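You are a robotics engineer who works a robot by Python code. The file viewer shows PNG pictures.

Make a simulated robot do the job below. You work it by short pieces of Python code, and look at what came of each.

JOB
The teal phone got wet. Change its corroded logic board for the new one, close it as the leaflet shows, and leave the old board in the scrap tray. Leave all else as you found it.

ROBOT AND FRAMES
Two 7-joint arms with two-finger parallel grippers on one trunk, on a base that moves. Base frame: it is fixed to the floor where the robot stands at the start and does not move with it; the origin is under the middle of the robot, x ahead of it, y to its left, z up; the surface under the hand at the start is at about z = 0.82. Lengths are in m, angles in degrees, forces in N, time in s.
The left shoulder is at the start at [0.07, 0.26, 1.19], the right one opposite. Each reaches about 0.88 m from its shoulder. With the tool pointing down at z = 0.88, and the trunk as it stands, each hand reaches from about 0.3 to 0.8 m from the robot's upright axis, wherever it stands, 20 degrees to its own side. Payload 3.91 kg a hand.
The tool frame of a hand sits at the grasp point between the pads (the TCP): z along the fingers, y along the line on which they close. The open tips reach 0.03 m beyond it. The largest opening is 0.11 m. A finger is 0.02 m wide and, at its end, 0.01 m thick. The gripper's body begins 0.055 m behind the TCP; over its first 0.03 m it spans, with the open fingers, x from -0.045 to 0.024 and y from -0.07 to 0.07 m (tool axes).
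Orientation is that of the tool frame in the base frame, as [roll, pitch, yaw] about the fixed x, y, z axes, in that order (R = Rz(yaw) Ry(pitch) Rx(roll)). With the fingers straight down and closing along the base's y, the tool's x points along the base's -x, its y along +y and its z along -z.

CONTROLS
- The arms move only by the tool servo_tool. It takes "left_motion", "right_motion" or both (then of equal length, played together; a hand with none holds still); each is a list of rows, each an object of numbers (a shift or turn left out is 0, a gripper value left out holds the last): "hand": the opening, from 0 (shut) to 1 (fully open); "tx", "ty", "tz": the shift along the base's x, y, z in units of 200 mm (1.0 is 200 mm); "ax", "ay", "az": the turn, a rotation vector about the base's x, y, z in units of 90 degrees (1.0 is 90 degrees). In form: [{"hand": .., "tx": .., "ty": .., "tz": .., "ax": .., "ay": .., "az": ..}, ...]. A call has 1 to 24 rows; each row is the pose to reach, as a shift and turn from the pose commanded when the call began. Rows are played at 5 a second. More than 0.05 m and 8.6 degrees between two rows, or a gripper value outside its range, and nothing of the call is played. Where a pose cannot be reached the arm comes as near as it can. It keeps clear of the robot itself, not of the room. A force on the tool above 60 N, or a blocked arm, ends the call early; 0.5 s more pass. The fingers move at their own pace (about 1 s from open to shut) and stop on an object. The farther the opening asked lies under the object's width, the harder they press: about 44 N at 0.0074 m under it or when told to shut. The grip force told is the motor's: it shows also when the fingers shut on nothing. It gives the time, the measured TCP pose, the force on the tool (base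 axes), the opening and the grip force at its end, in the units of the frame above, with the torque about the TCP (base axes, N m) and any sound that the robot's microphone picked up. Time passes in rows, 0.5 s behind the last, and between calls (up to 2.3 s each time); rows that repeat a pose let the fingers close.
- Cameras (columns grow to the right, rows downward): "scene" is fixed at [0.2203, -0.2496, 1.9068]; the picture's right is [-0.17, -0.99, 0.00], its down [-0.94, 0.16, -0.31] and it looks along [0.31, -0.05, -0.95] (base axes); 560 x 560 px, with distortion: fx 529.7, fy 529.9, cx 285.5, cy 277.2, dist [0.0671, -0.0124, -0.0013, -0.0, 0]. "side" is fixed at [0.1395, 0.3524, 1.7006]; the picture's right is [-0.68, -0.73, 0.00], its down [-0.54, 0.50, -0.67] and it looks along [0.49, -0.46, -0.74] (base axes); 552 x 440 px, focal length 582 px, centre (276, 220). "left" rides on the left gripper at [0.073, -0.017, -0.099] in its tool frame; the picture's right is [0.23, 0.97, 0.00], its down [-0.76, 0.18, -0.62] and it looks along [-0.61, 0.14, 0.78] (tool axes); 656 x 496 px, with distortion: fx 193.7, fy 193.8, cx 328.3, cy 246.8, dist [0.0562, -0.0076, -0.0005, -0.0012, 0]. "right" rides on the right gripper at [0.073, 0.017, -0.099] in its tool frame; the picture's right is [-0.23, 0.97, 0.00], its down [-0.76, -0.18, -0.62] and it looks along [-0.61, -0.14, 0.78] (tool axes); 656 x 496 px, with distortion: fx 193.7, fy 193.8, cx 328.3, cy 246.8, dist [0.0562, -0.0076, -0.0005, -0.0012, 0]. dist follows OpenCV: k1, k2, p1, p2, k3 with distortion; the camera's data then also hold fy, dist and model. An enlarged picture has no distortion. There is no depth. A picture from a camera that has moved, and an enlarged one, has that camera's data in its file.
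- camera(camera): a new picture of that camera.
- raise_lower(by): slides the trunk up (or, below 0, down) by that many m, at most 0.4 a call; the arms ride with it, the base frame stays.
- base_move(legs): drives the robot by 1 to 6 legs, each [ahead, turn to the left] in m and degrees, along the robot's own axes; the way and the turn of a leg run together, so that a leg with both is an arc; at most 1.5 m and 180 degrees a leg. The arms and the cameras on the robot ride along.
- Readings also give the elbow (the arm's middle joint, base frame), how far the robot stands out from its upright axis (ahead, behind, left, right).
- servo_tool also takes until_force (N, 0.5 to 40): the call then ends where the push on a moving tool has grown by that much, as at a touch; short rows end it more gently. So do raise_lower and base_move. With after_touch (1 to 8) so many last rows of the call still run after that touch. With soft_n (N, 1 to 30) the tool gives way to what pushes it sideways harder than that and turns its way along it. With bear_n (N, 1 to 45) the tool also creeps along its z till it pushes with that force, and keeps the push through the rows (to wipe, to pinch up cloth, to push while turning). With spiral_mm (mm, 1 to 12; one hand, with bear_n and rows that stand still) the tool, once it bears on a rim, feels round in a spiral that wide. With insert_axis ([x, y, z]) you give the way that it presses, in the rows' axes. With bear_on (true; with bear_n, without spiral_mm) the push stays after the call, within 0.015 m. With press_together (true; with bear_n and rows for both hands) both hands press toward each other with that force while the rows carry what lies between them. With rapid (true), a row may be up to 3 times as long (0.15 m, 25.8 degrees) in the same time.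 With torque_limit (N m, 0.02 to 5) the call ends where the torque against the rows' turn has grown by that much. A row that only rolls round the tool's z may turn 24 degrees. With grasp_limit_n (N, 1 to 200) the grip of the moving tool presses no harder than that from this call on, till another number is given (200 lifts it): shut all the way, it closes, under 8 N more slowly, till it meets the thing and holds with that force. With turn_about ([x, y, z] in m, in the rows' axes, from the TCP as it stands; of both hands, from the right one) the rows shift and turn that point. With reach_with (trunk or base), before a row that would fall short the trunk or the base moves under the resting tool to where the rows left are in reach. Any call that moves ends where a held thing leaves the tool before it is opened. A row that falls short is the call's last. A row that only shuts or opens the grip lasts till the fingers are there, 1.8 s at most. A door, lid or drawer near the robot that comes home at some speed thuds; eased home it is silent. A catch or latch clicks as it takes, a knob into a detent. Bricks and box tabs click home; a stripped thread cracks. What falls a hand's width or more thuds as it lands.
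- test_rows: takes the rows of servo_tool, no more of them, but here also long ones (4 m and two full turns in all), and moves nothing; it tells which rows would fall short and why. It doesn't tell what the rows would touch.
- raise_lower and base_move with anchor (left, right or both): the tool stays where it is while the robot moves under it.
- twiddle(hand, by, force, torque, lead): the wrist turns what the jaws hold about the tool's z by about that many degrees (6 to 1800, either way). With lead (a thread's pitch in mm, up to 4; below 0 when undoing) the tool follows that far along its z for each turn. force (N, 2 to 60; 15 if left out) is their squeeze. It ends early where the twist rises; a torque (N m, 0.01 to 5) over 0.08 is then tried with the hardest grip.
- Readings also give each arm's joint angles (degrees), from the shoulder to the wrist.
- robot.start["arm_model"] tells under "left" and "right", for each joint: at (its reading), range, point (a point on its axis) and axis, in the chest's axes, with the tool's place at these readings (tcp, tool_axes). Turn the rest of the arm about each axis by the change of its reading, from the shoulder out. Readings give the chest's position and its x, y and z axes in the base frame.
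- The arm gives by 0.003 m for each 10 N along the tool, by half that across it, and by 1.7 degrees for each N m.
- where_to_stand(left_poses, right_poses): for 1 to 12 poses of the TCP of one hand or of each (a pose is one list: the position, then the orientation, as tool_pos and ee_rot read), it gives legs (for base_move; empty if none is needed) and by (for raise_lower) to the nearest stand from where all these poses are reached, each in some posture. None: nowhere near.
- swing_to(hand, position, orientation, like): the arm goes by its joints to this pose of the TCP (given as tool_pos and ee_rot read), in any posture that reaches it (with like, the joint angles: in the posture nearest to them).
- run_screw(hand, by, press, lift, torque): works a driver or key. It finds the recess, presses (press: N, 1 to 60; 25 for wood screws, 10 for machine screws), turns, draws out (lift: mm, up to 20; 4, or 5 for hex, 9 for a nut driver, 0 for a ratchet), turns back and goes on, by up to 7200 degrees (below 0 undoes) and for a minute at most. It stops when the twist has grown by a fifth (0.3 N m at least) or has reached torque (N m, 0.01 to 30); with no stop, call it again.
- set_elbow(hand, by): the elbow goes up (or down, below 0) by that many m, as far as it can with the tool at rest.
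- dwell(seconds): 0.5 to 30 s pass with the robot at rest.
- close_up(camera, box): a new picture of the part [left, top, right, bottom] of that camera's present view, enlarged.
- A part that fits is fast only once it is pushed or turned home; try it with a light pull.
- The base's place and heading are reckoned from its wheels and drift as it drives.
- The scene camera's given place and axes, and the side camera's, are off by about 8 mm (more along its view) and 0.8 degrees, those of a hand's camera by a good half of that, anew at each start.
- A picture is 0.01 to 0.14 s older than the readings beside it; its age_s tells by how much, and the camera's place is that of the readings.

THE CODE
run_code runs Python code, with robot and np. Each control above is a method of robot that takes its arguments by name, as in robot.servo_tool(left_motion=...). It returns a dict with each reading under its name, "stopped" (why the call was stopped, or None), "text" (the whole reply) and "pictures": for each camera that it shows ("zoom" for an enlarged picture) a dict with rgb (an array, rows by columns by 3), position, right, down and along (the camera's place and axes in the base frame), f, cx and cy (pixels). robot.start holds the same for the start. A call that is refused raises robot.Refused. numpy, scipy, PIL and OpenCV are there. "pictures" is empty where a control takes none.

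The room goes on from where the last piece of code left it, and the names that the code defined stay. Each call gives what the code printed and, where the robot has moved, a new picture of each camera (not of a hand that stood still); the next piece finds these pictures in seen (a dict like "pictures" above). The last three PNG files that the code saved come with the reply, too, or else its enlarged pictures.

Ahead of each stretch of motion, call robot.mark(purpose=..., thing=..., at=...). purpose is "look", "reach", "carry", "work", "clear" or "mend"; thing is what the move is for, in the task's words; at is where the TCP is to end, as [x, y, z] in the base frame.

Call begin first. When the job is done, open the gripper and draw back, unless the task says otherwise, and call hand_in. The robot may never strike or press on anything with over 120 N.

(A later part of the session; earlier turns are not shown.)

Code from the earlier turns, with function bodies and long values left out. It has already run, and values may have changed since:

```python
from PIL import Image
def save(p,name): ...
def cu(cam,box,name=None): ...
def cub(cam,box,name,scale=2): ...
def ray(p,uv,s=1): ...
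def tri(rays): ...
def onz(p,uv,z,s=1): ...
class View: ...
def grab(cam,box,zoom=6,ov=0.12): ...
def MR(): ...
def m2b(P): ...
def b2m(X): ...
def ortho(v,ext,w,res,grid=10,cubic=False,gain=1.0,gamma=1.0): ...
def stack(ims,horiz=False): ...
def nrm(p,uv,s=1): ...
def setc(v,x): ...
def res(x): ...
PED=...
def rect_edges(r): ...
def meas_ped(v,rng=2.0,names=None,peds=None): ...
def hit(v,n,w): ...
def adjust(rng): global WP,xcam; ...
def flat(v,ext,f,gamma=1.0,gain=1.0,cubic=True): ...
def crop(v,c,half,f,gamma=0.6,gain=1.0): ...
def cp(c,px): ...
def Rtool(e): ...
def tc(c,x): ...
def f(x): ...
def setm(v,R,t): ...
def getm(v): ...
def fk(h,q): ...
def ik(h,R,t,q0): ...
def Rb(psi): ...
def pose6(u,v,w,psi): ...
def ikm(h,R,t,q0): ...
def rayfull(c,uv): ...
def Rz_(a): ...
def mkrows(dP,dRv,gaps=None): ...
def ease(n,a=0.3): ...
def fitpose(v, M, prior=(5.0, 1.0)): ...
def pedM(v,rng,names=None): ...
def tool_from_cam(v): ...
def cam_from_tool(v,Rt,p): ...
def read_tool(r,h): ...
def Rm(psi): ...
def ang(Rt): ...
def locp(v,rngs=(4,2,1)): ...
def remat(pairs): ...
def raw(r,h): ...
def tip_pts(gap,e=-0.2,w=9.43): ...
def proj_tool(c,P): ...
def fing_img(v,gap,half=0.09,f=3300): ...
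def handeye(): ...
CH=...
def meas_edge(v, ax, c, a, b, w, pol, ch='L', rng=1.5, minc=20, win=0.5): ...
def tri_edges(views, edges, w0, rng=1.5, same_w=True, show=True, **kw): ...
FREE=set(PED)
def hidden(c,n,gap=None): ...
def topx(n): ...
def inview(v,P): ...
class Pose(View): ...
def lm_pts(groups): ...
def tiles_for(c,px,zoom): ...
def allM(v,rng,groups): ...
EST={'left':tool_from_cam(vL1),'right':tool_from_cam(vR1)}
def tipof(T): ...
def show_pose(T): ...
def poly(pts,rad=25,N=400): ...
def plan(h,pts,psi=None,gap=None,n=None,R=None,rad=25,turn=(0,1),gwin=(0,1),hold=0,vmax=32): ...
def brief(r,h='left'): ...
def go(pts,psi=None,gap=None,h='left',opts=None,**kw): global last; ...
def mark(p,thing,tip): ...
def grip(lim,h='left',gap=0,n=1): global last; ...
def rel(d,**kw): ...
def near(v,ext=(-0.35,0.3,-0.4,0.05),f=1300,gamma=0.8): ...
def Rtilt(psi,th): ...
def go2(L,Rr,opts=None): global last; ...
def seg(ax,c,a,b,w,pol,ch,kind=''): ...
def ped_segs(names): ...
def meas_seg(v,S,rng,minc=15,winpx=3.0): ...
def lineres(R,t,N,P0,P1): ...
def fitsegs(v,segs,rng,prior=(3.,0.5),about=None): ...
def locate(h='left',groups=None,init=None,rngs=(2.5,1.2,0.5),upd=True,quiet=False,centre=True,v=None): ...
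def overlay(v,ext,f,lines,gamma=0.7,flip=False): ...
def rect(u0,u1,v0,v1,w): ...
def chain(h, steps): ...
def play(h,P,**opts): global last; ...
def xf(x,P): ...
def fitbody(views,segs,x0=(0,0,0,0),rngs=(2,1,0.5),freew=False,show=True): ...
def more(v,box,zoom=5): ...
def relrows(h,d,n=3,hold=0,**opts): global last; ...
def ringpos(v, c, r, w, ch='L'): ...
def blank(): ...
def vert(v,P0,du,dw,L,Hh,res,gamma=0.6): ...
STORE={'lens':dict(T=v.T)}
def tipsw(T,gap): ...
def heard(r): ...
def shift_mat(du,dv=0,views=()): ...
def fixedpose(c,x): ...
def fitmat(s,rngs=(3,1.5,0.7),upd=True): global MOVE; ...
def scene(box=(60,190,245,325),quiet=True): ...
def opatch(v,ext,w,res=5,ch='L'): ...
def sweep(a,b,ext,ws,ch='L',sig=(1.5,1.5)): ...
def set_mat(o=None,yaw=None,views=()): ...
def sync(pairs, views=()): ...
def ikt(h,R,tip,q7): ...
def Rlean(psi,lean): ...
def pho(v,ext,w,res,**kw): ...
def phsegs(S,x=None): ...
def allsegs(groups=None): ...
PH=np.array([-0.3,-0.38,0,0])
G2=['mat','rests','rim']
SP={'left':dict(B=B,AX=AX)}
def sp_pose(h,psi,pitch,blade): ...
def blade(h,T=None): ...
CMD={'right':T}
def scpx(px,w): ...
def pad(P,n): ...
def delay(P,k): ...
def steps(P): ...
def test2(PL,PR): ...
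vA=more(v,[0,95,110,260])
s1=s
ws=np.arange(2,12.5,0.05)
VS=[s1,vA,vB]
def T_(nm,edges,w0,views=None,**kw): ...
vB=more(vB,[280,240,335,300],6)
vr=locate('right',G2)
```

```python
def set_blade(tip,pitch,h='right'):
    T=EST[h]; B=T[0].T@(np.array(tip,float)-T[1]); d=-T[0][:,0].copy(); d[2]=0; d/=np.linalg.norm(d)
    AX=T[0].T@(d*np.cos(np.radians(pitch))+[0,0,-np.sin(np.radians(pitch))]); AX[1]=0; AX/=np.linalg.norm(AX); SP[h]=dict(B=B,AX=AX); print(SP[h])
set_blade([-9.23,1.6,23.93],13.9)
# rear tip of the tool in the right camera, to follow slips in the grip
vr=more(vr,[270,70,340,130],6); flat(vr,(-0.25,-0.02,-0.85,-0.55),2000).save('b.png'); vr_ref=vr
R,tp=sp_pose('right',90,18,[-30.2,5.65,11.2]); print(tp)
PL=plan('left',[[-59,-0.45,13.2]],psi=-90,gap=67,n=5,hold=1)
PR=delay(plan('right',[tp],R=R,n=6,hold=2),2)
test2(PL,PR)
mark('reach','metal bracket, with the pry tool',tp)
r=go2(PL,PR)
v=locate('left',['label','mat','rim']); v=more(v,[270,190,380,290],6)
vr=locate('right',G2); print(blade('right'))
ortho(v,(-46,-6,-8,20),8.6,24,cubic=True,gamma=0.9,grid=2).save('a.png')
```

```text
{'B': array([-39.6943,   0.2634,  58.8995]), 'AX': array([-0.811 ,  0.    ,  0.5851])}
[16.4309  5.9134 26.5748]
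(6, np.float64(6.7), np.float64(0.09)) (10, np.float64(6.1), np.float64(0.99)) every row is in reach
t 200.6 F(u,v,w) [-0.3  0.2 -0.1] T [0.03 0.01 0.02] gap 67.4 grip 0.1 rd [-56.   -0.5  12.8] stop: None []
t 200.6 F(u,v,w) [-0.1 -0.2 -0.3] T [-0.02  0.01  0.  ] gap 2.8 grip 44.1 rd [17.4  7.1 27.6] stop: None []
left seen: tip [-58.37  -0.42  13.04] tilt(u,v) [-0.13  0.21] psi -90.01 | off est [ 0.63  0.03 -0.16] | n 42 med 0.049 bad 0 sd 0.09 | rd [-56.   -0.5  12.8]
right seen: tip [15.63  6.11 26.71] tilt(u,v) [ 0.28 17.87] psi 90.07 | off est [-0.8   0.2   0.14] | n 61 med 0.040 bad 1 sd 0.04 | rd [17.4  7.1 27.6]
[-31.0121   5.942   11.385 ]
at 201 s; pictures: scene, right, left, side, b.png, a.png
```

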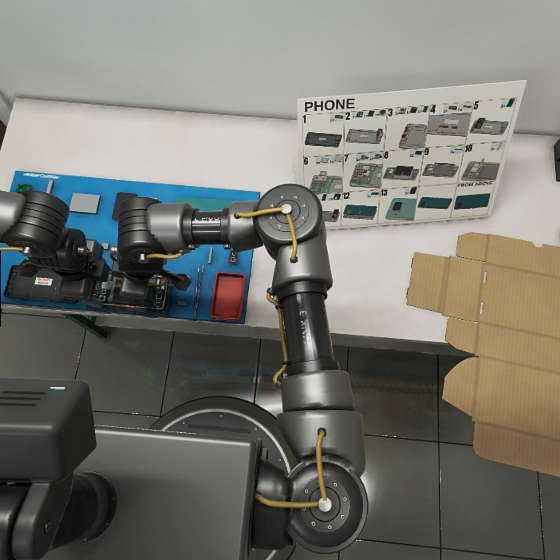

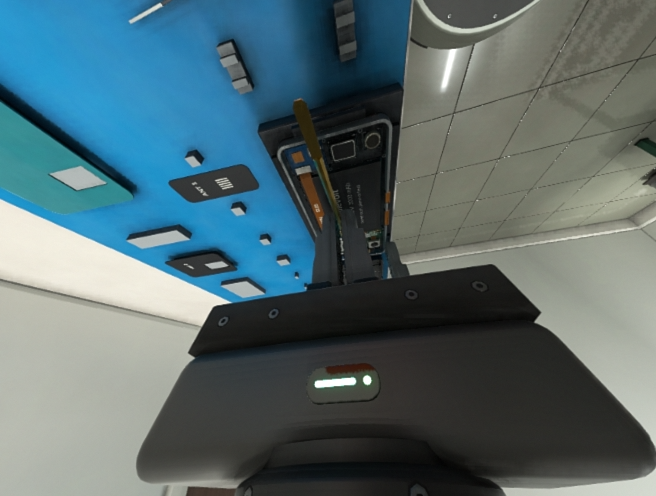

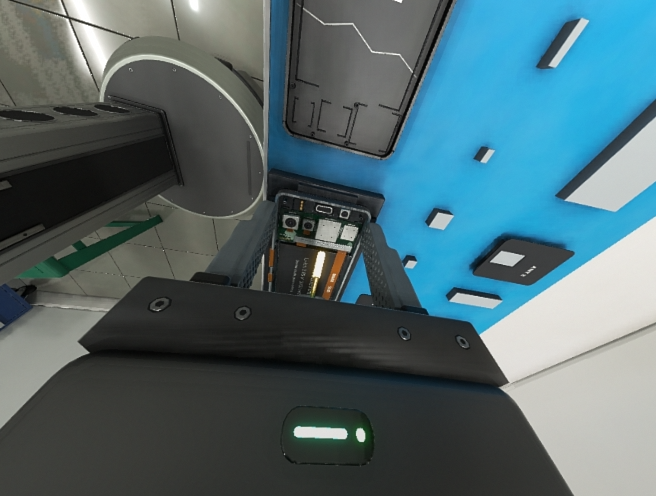

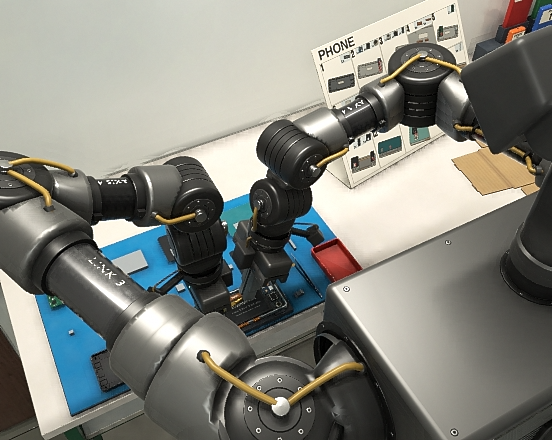

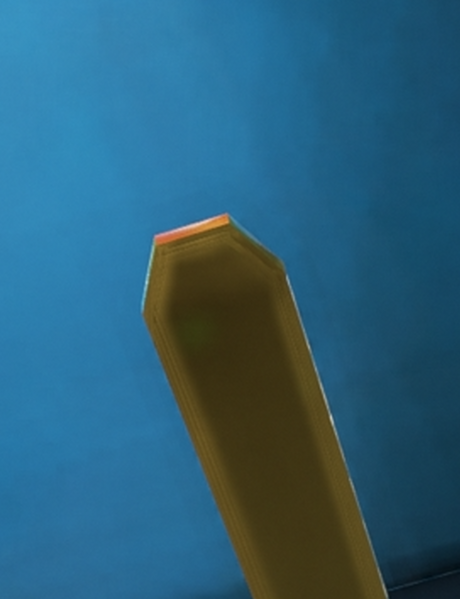

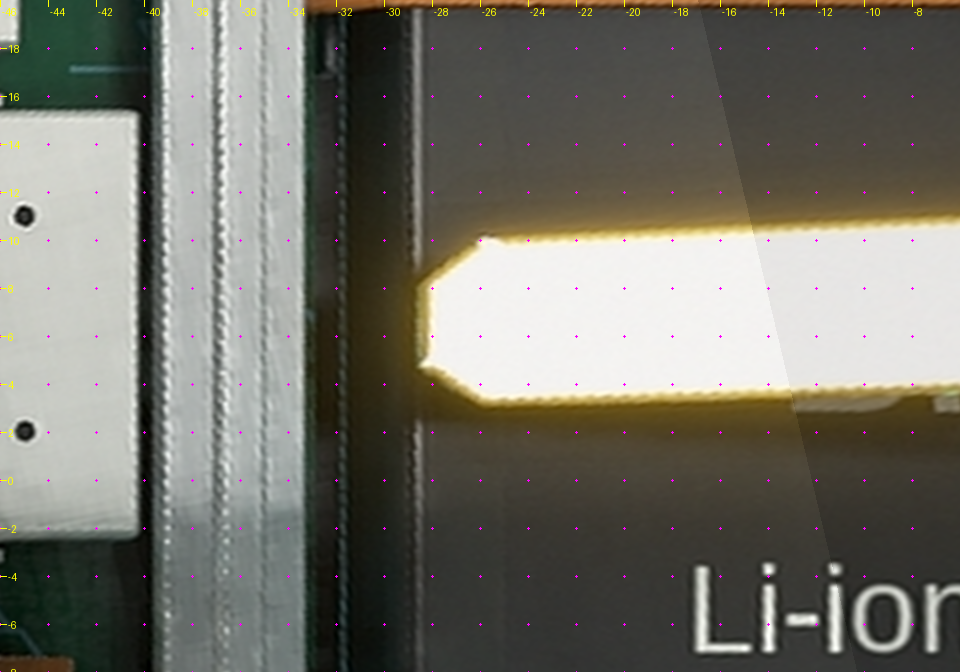

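```python
def bl(target,h='right'): return tipof(EST[h])+np.array(target,float)-blade(h)
mark('work','metal bracket, with the pry tool',bl([-37,5.5,6.8]))
r=go([bl([-31.9,5.5,8.4])],h='right',n=3,hold=2)
def look2(ext=(-46,-6,-8,20),w=8.6,res=24,box=[270,190,380,290],fn='a.png',gamma=0.9):
    global v,vr
    v=locate('left',['label','mat','rim']); v=more(v,box,6)
    vr=locate('right',G2); b=blade('right'); c=getm(v)[1]; print('blade',np.round(b,2),'in plane',np.round((c+(b-c)*(w-c[2])/(b[2]-c[2]))[:2],2))
    ortho(v,ext,w,res,cubic=True,gamma=gamma,grid=2 if res>15 else 5).save(fn)
look2()
```

```text
t 201.7 F(u,v,w) [-0.7  0.6  1.7] T [ 0.03  0.11 -0.01] gap 2.8 grip 43.9 rd [15.4  4.  23.1] stop: None []
left seen: tip [-58.52  -0.44  13.09] tilt(u,v) [-0.13  0.18] psi -90.02 | off est [-0.15 -0.02  0.05] | n 42 med 0.050 bad 0 sd 0.08 | rd [-56.2  -0.6  12.8]
right seen: tip [14.31  5.23 23.31] tilt(u,v) [ 0.32 18.12] psi 90.01 | off est [-0.43 -0.43 -0.42] | n 63 med 0.046 bad 2 sd 0.04 | rd [15.4  4.  23.1]
blade [-32.4    5.12   8.19] in plane [-32.73   5.06]
at 202 s; pictures: scene, right, side, a.png
```

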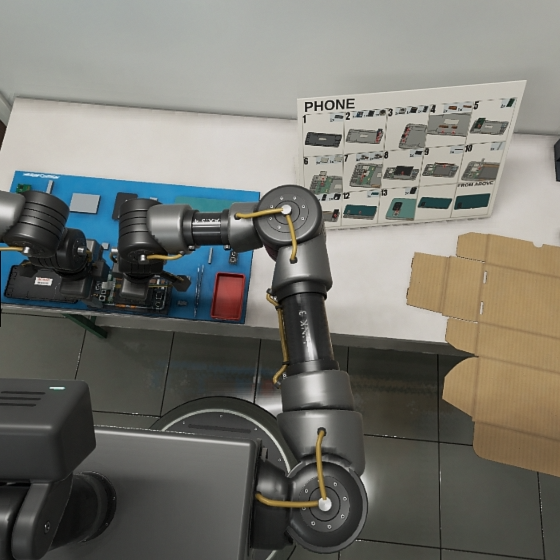

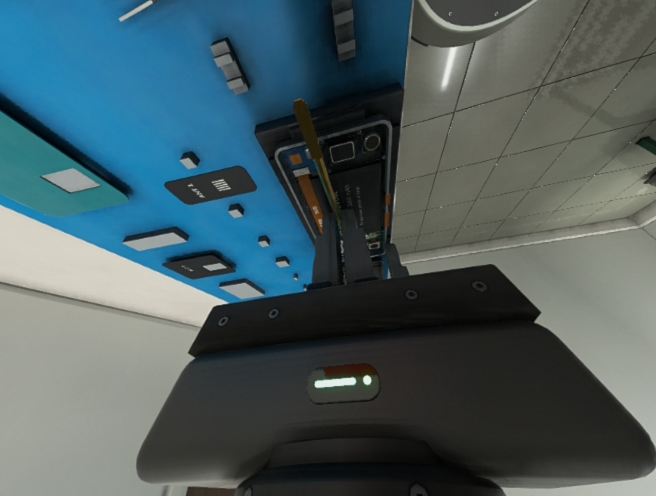

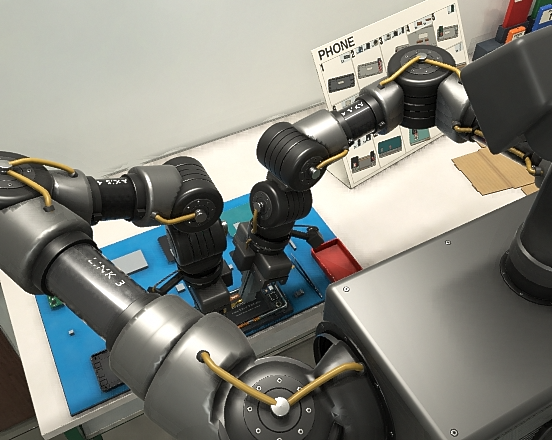

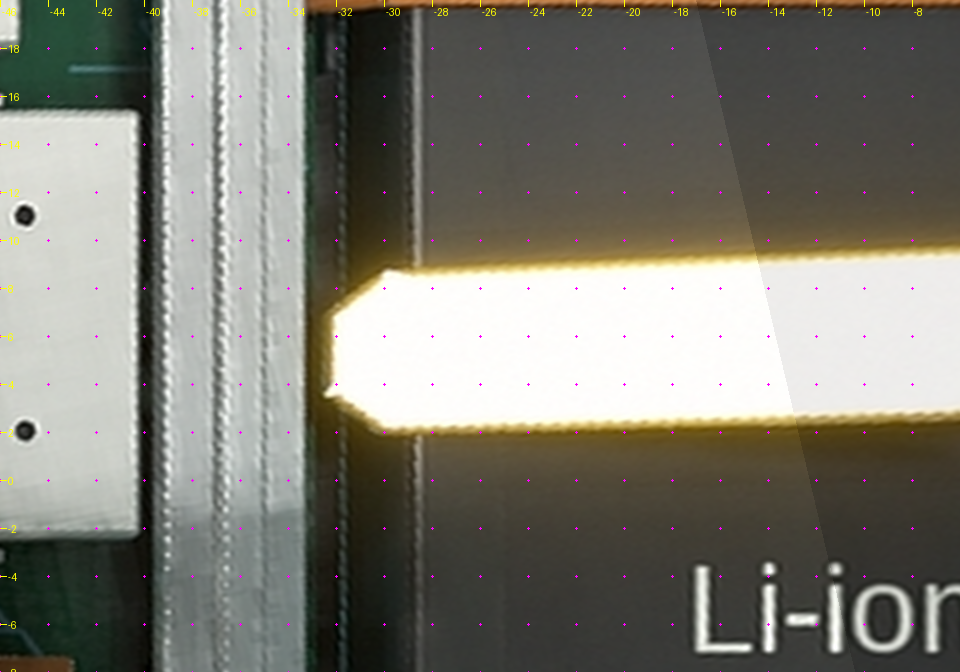

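```python
tr=tipof(EST['right'])
r=go([tr+[-4.8,0.3,-1.45]],h='right',n=4,hold=2,opts=dict(until_force=3.5))
look2()
```

```text
t 203.1 F(u,v,w) [-0.6 -0.9  1.6] T [-0.    0.04  0.  ] gap 2.8 grip 44.8 rd [10.8  6.  22.9] stop: None []
left seen: tip [-58.43  -0.48  13.07] tilt(u,v) [-0.14  0.2 ] psi -90.02 | off est [ 0.1  -0.04 -0.02] | n 42 med 0.052 bad 1 sd 0.08 | rd [-56.2  -0.6  12.8]
right seen: tip [ 9.98  5.31 22.05] tilt(u,v) [ 0.27 18.02] psi 90.06 | off est [ 0.46 -0.23  0.19] | n 58 med 0.051 bad 0 sd 0.04 | rd [10.8  6.  22.9]
blade [-36.71   5.15   6.84] in plane [-38.02   4.91]
at 203 s; pictures: scene, right, side, a.png
```

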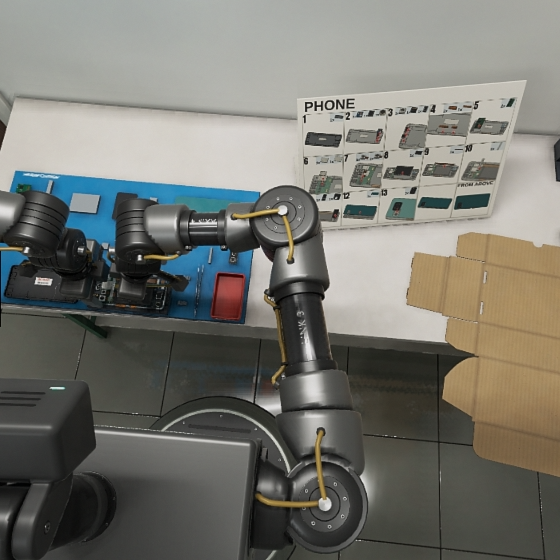

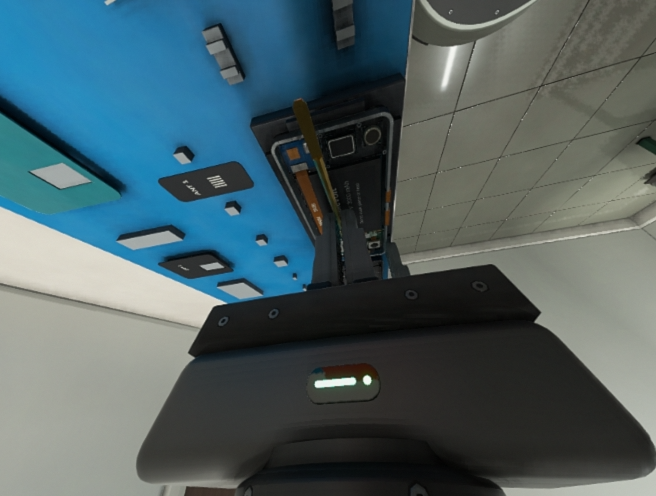

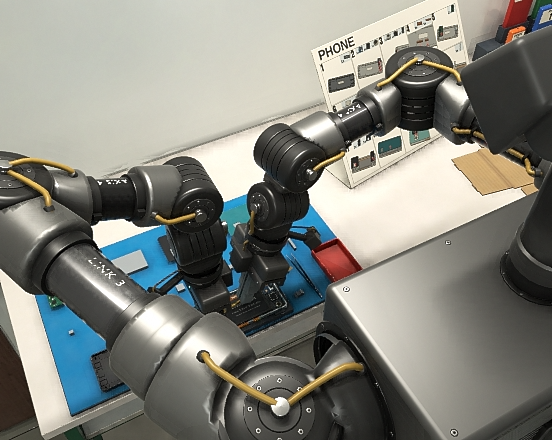

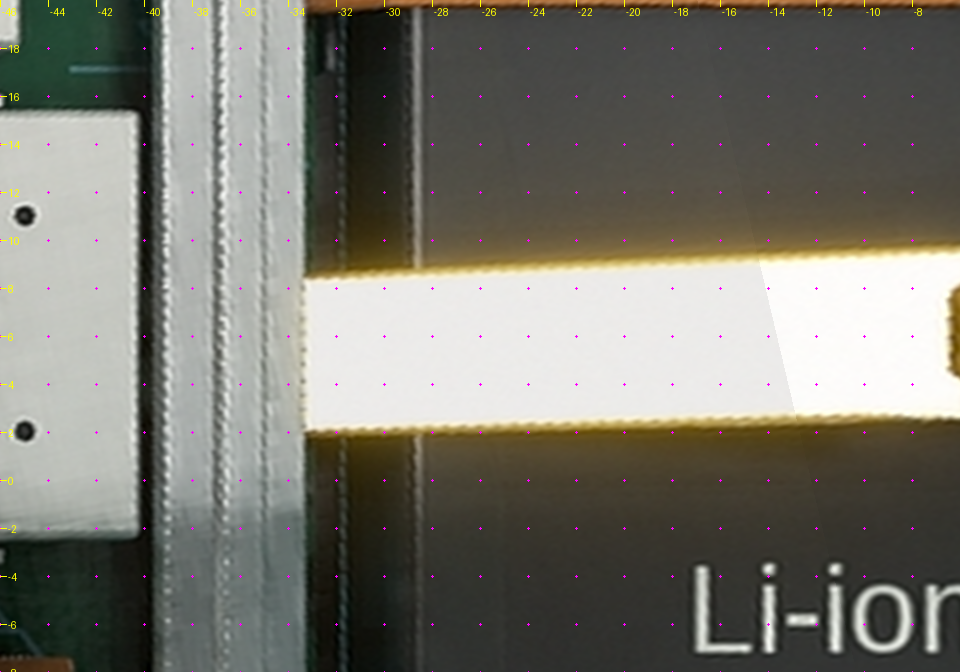

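```python
tr=tipof(EST['right']); t=tipof(EST['left'])
PL=plan('left',[[t[0],-0.45,7.7]],n=4,hold=2)
PR=delay(plan('right',[tr+[-1.7,0.2,-0.2]],n=2,hold=1),3)
r=go2(PL,PR); CMD['left']=PL[1]
look2()
```

```text
t 204.4 F(u,v,w) [-1.1  0.5  6.5] T [-0.01 -0.   -0.01] gap 67.3 grip 0.1 rd [-58.5  -0.   10.8] stop: None []
t 204.4 F(u,v,w) [2.  0.8 1.5] T [ 0.02 -0.05 -0.05] gap 2.8 grip 44.0 rd [10.5  5.2 22.3] stop: None []
left seen: tip [-58.47  -0.19  11.23] tilt(u,v) [-0.05  0.25] psi -90.00 | off est [-0.04  0.26  3.53] | n 41 med 0.047 bad 2 sd 0.09 | rd [-58.5  -0.   10.8]
right seen: tip [ 9.17  4.82 21.92] tilt(u,v) [ 0.36 17.84] psi 90.00 | off est [ 0.9  -0.69  0.07] | n 61 med 0.052 bad 1 sd 0.05 | rd [10.5  5.2 22.3]
blade [-37.47   4.74   6.57] in plane [-38.98   4.47]
at 204 s; pictures: scene, side, a.png
```

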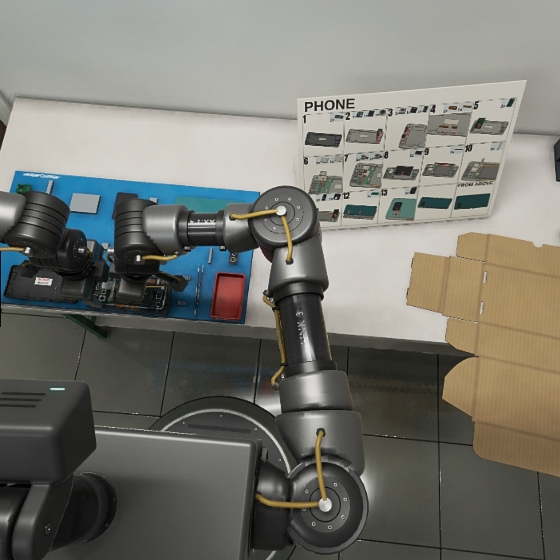

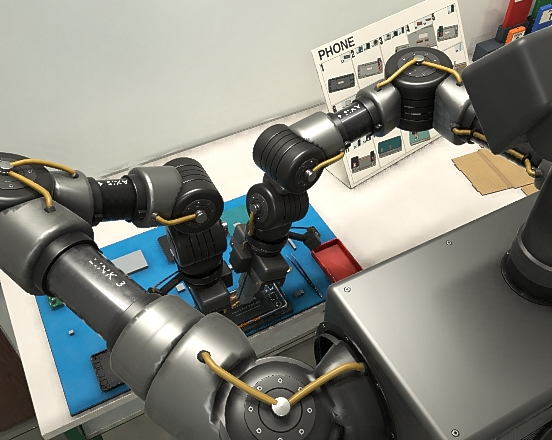

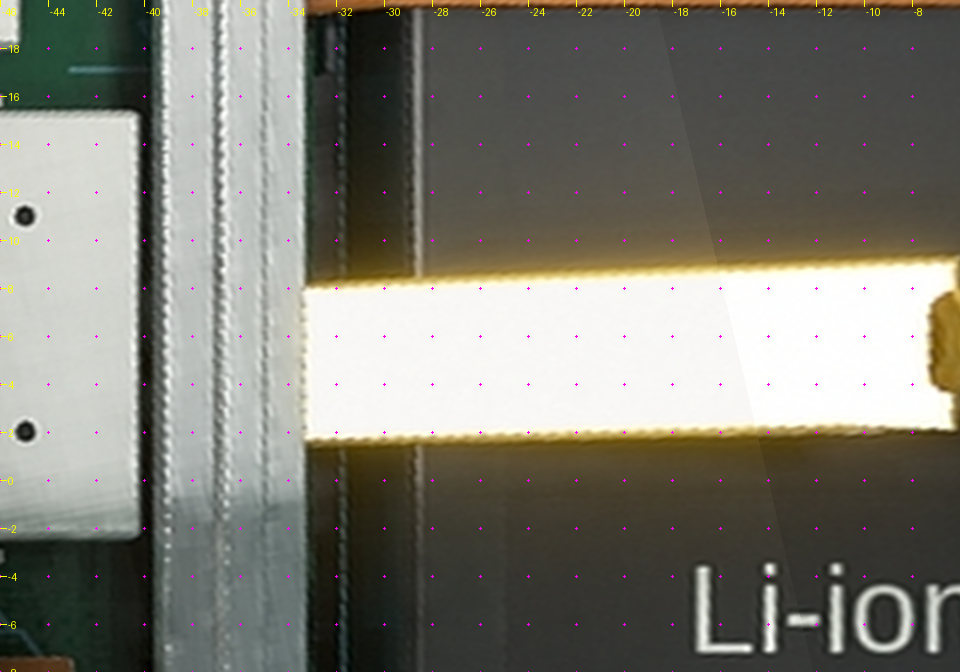

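```python
tr=tipof(EST['right'])
r=go([tr+[0,0.3,3.0]],h='right',n=6,hold=2)
look2(ext=(-55,-15,-26,36),res=14,box=[255,190,400,290])
```

```text
t 206.1 F(u,v,w) [ 0.4  0.  -0.6] T [ 0.05 -0.02  0.  ] gap 2.8 grip 43.9 rd [ 8.8  5.8 24.5] stop: None ['heard: pop']
left seen: tip [-58.49  -0.19  11.27] tilt(u,v) [-0.04  0.19] psi -90.03 | off est [-0.02  0.01  0.04] | n 41 med 0.049 bad 2 sd 0.10 | rd [-58.5   0.1  10.8]
right seen: tip [ 8.46  5.81 24.53] tilt(u,v) [ 0.31 17.92] psi 90.07 | off est [-0.71  0.69 -0.4 ] | n 61 med 0.052 bad 1 sd 0.05 | rd [ 8.8  5.8 24.5]
blade [-38.2    5.66   9.24] in plane [-37.71   5.75]
at 206 s; pictures: scene, side, a.png
```

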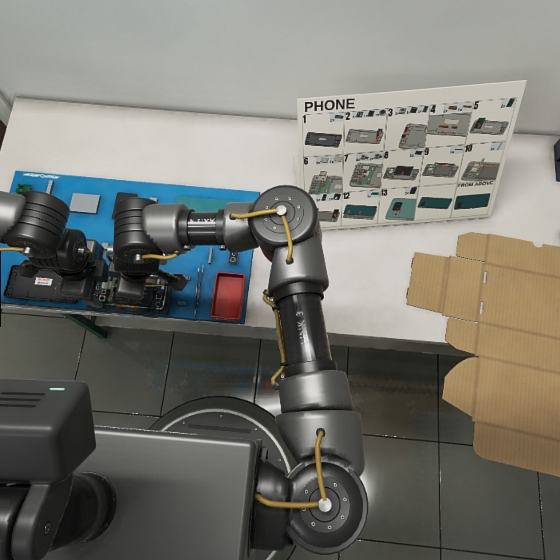

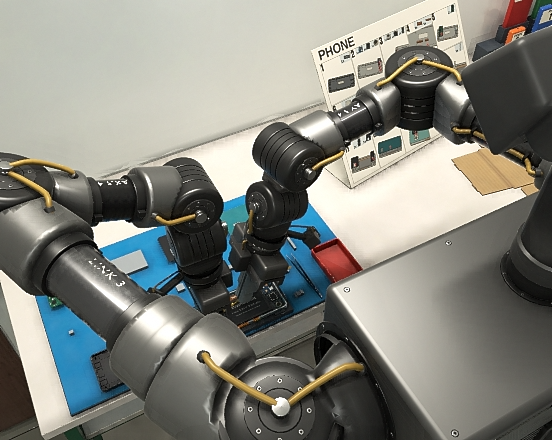

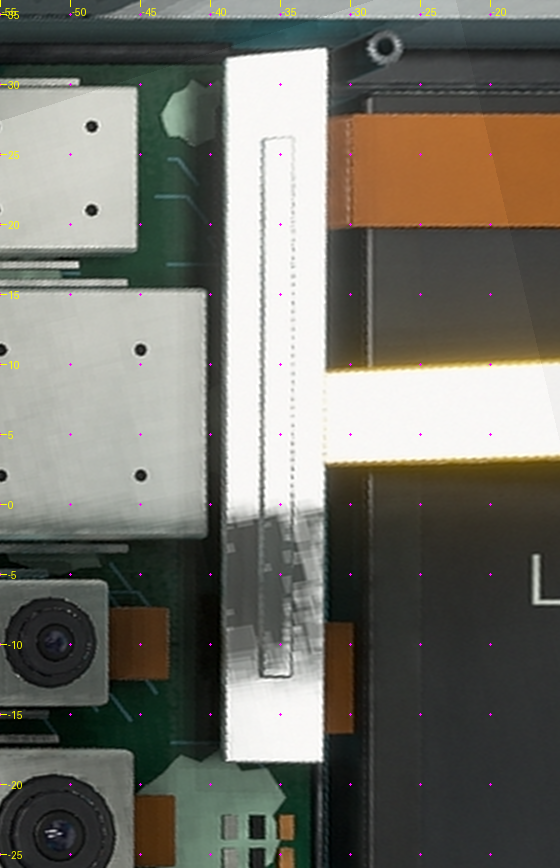

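```python
R,tp=sp_pose('right',90,6,[-38,5.7,14.6]); print(tp)
PR=plan('right',[tp],R=R,n=8,hold=2)
EST['left']=CMD['left']; t=tipof(CMD['left'])
PL=delay(plan('left',[t+[0,0,7.5],[-48,5,15],[-38.5,6.6,13.2]],gap=57,n=7,rad=4,gwin=(0.4,1),hold=2),3)
test2(PL,PR)
mark('reach','metal bracket',[-38.5,6.6,13.2])
r=go2(PL,PR)
look2(ext=(-55,-15,-26,40),w=15,res=14,box=[255,170,400,270])
```

```text
[10.8084  5.9634 19.9437]
(12, np.float64(5.6), np.float64(0.0)) (10, np.float64(1.9), np.float64(2.12)) every row is in reach
t 209.2 F(u,v,w) [ 0.6 -0.3  0.2] T [ 0.05  0.   -0.02] gap 58.2 grip 0.0 rd [-38.    5.6  11.7] stop: None []
t 209.2 F(u,v,w) [0.  0.6 0.1] T [0.03 0.01 0.  ] gap 2.8 grip 43.8 rd [13.6  6.8 20.4] stop: None []
left seen: tip [-38.95   6.14  12.04] tilt(u,v) [-0.15  0.24] psi -90.52 | off est [-0.45 -0.46 -1.16] | n 44 med 0.045 bad 0 sd 0.07 | rd [-38.    5.6  11.7]
right seen: tip [11.07  6.52 19.88] tilt(u,v) [-0.26 29.56] psi 89.87 | off est [ 0.26  0.55 -0.06] | n 59 med 0.048 bad 0 sd 0.04 | rd [13.6  6.8 20.4]
blade [-37.72   6.2   14.32] in plane [-38.14   6.13]
at 209 s; pictures: scene, right, left, side, a.png
```

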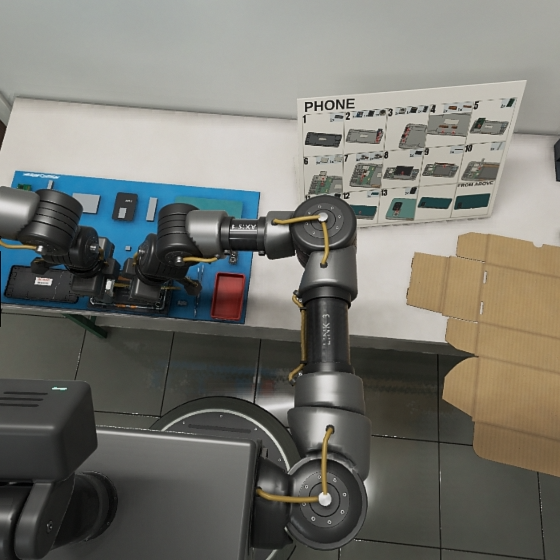

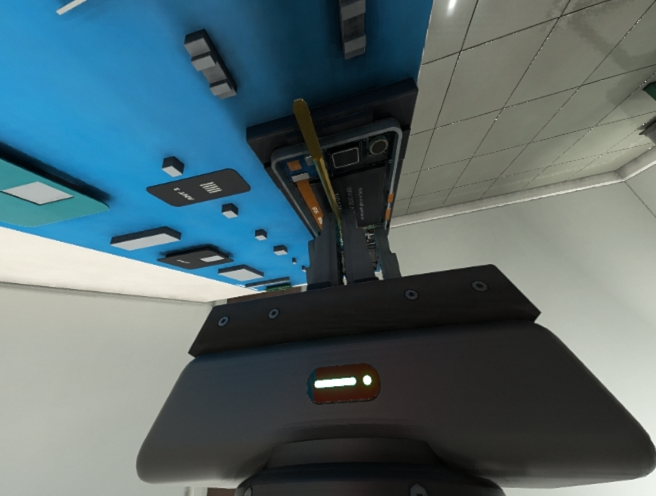

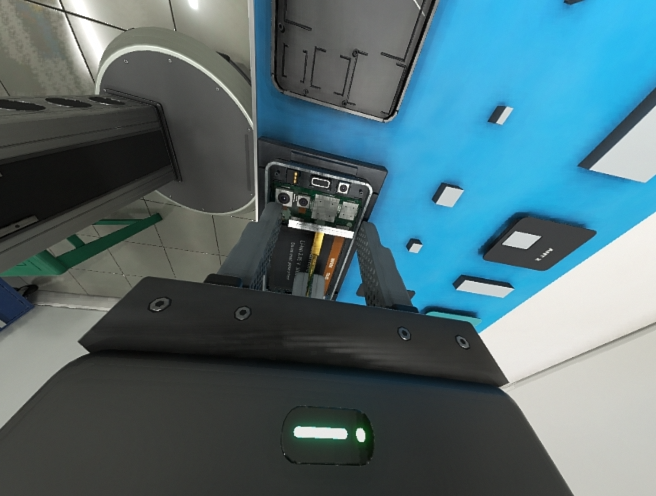

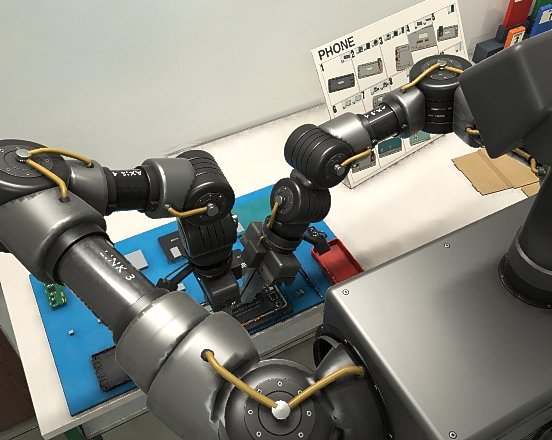

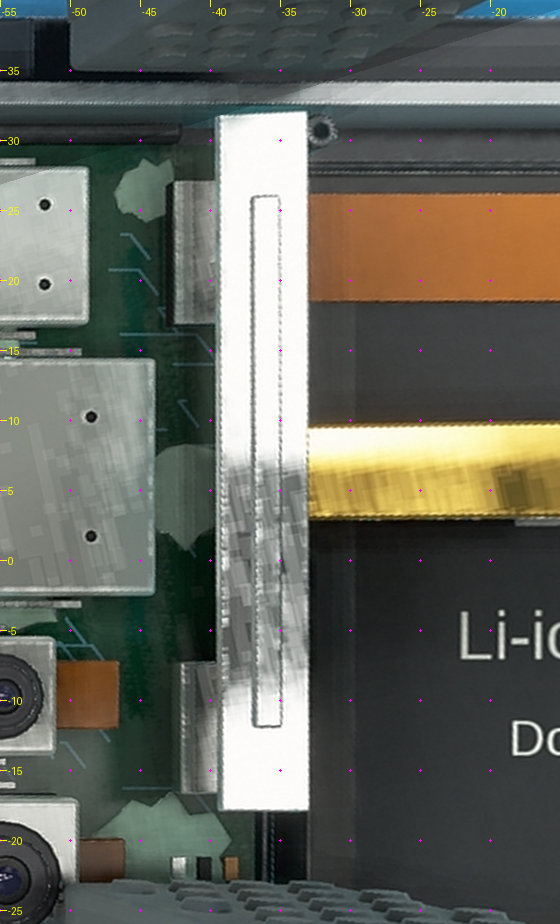

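```python
rows,T=plan('left',[[-37.6,7.0,12.6]],psi=-90,n=2)
rows+=[dict(rows[-1],hand=40/110)]*2
r=play('left',(rows,T),grasp_limit_n=9)
look2(ext=(-55,-15,-26,40),w=15,res=14,box=[255,170,400,270])
```

```text
t 211.2 F(u,v,w) [-0.7  0.1 -0.2] T [-0.05 -0.02 -0.01] gap 49.3 grip 7.9 rd [-37.    8.2  13.4] stop: None []
left seen: tip [-37.72   7.44  12.96] tilt(u,v) [ 0.07 -0.01] psi -89.78 | off est [-0.12  0.44  0.36] | n 40 med 0.036 bad 0 sd 0.07 | rd [-37.    8.2  13.4]
right seen: tip [11.16  6.5  19.94] tilt(u,v) [-0.31 29.58] psi 89.87 | off est [ 0.09 -0.01  0.06] | n 66 med 0.056 bad 0 sd 0.03 | rd [13.7  6.8 20.3]
blade [-37.63   6.16  14.4 ] in plane [-38.    6.1]
at 211 s; pictures: scene, left, side, a.png
```

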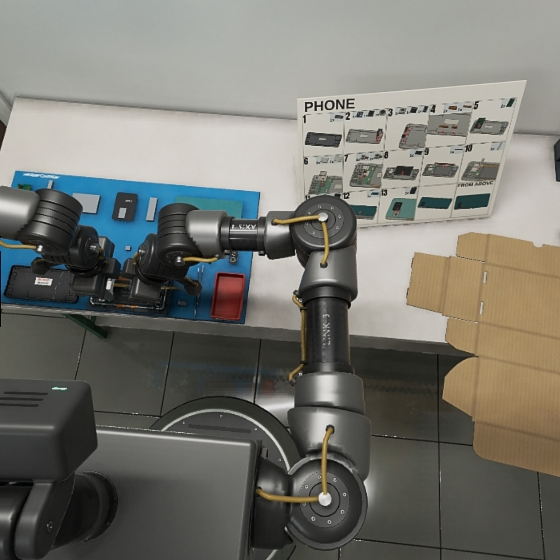

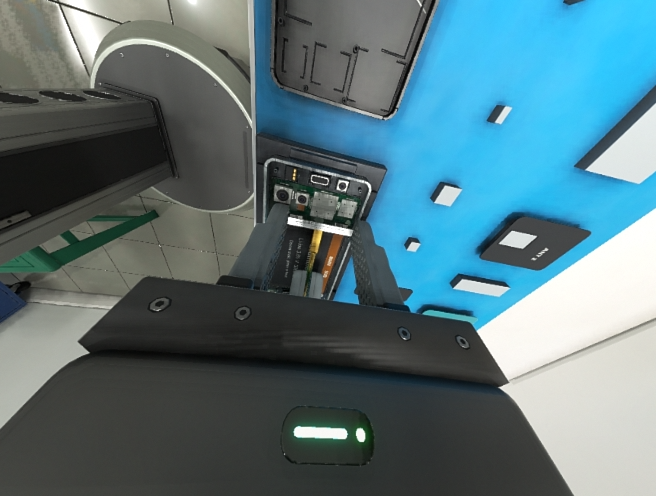

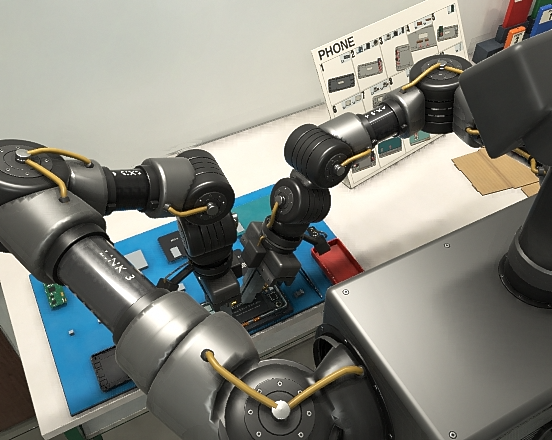

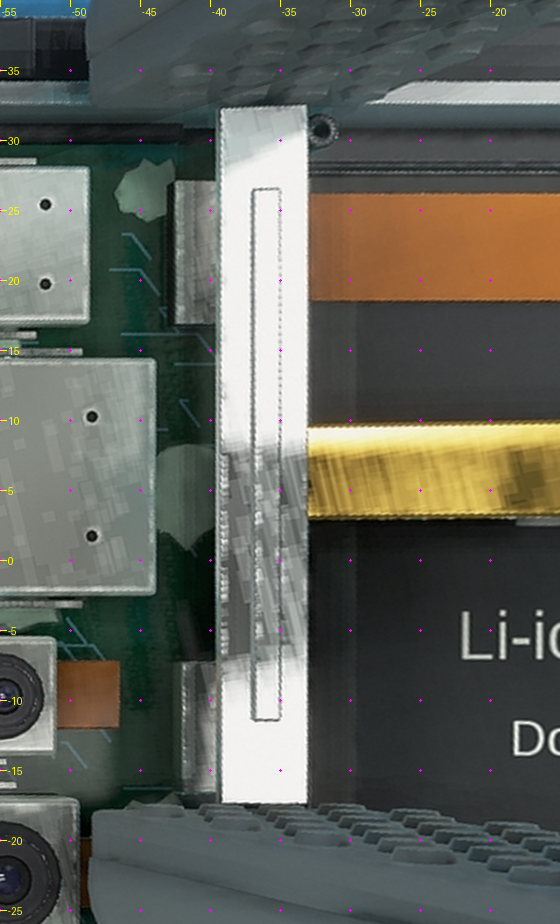

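```python
t=tipof(EST['left'])
dst=np.array([-126.5,95.9,1.2])
mark('carry','metal bracket',dst)
r=go([t+[-2,0,16],[dst[0],dst[1],26],dst],psi=-90,n=12,rad=14,hold=1)
FREE.discard('pow')
v=locate('left',['label','mat']); v=more(v,[270,180,380,250],6)
ortho(v,(-145,-105,64,128),3,12,cubic=True,gamma=0.8,grid=5).save('a.png')
s=scene(); s2=s; ortho(s,(-66,-10,-36,36),8,12,grid=5,cubic=True,gamma=0.7).save('b.png')
```

```text
t 214.0 F(u,v,w) [ 0.2 -0.   0.6] T [0.01 0.01 0.  ] gap 49.3 grip 7.3 rd [-127.    96.     1.8] stop: None []
left seen: tip [-127.29   95.81    0.35] tilt(u,v) [ 0.35 -0.2 ] psi -89.84 | off est [-0.79 -0.09 -0.85] | n 32 med 0.049 bad 1 sd 0.03 | rd [-127.    96.     1.8]
at 214 s; pictures: scene, left, side, a.png, b.png
```

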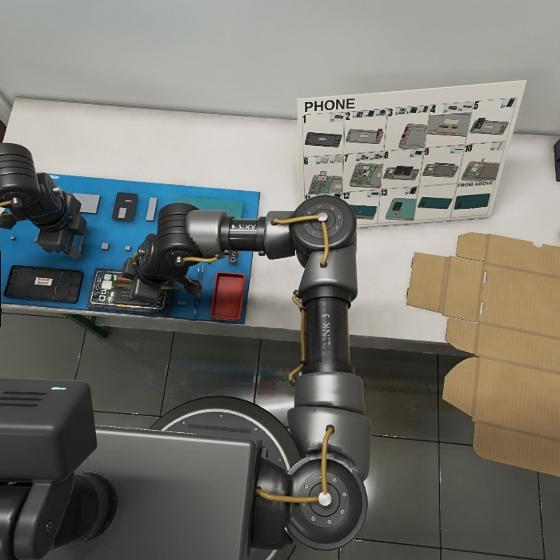

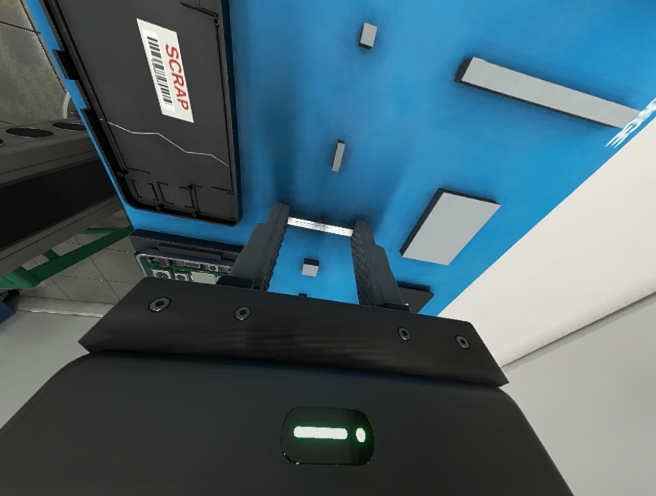

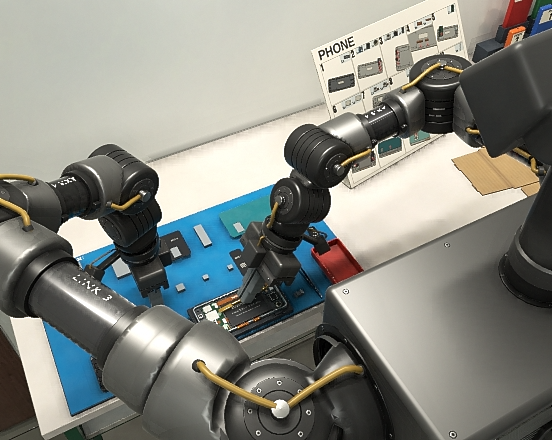

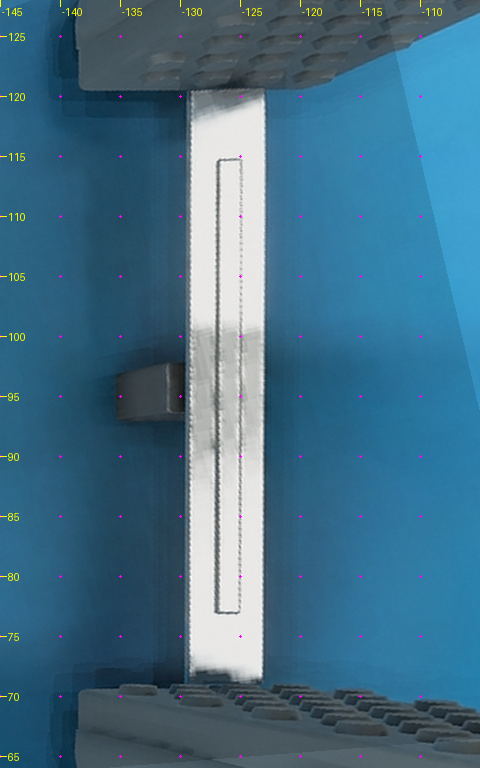

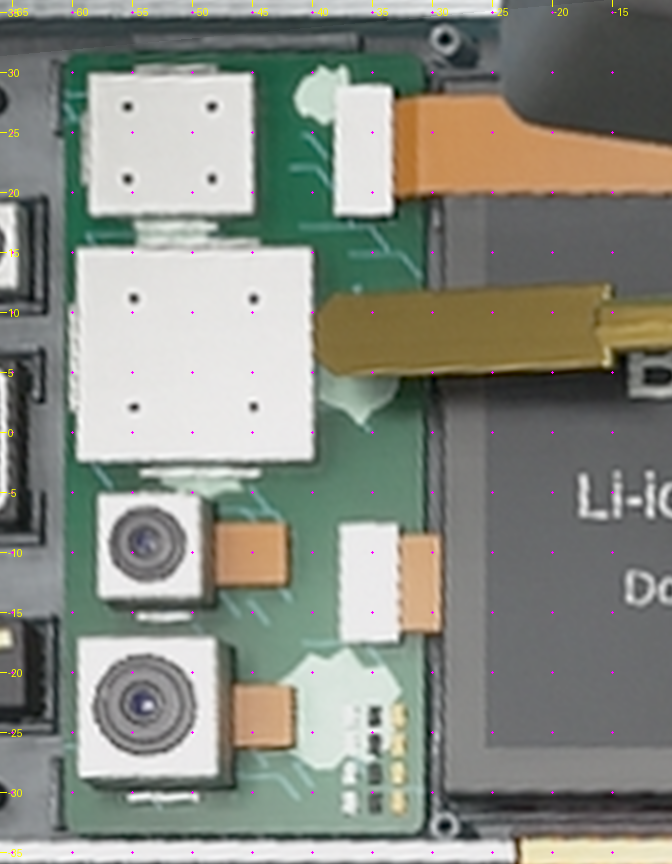

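```python
print([p for p in PED if p[0]=='pow'] if isinstance(PED,list) else PED['pow'])
rows,T=plan('left',[[-126.8,95.9,-1.0]],n=2,hold=1)
rows+=[dict(rows[-1],hand=57/110)]*2
r=play('left',(rows,T))
v=locate('left',['label','mat']); v=more(v,[270,180,380,250],6)
ortho(v,(-145,-105,64,128),0.5,12,cubic=True,gamma=0.8,grid=5).save('a.png')
STORE['brk']=EST['left']
```

```text
[np.float64(-129.03288869996663), np.float64(-121.162943085242), np.float64(93.92311587866487), np.float64(98.1459922621404)]
t 215.3 F(u,v,w) [ 0.6  0.5 -0.1] T [-0.01 -0.02  0.01] gap 56.7 grip 0.0 rd [-125.    96.1   -0.1] stop: None []
left seen: tip [-126.08   96.38   -0.16] tilt(u,v) [ 0.37 -0.2 ] psi -89.85 | off est [0.72 0.48 0.84] | n 32 med 0.047 bad 1 sd 0.04 | rd [-125.    96.1   -0.1]
at 215 s; pictures: scene, left, side, a.png
```

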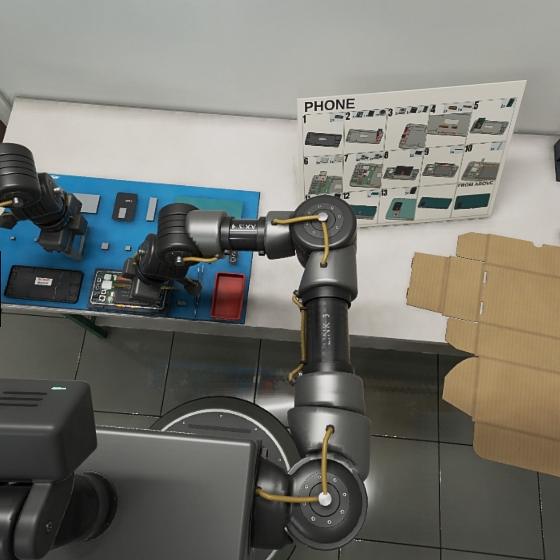

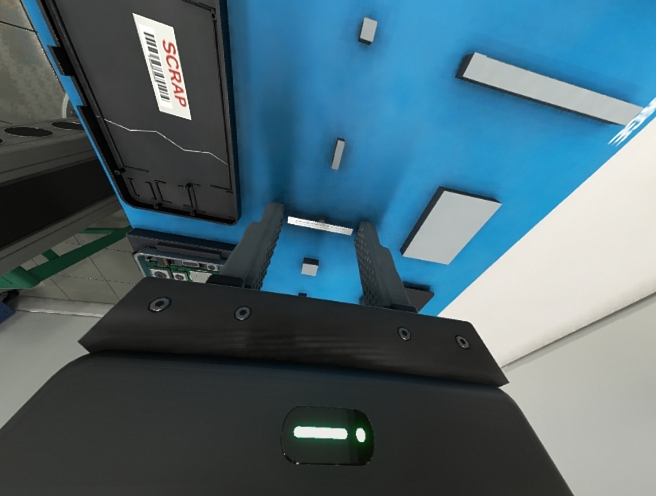

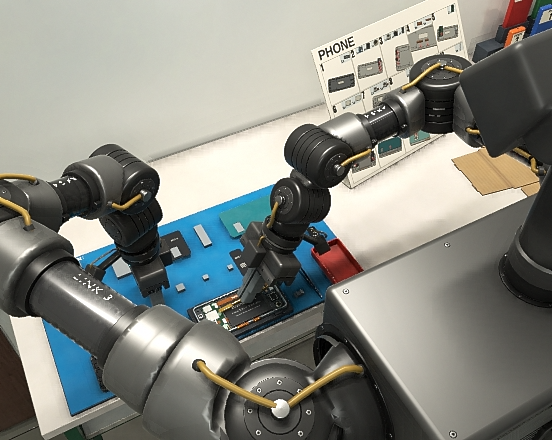

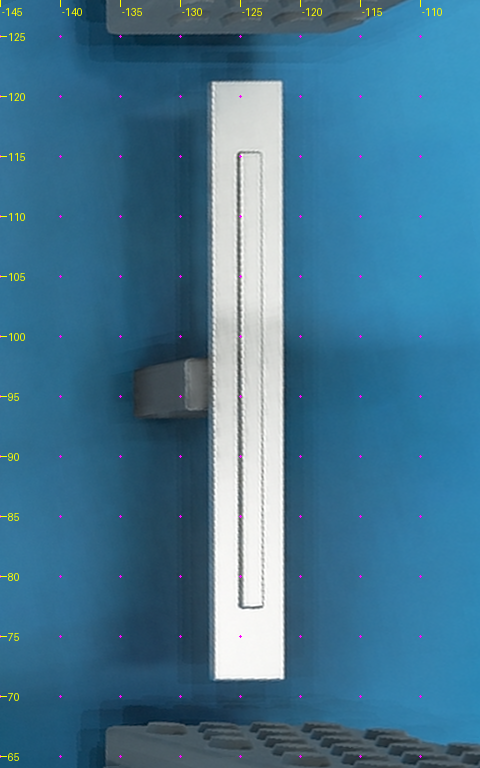

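```python
REF={'vB':(vB,PH.copy()),'s1':(s1,PH.copy()),'s2':(s2,PH.copy()),'vA':(vA,PH.copy())}
vr=locate('right',G2); vr=more(vr,[270,135,400,225],6); vR1=vr
print(getm(vr)[1])
ortho(vr,(36,78,-36,36),8,14,cubic=True,gamma=0.55,grid=5).save('a.png')
# far-side view of the flex from the stand earlier
vert(vA,[-45,27.5,4],[1,0,0],[0,0,1],40,9,24,gamma=0.6).save('b.png')
z=robot.close_up(camera='side',box=[200,280,250,320])['pictures']['zoom']; Image.fromarray(np.asarray(z['rgb']).astype(np.uint8)).save('c.png')
```

```text
right seen: tip [11.15  6.5  19.93] tilt(u,v) [-0.31 29.58] psi 89.88 | off est [-0.01 -0.01 -0.01] | n 65 med 0.059 bad 0 sd 0.03 | rd [13.6  6.8 20.3]
[150.4786  -3.0972  97.3624]
at 215 s; pictures: a.png, b.png, c.png
```

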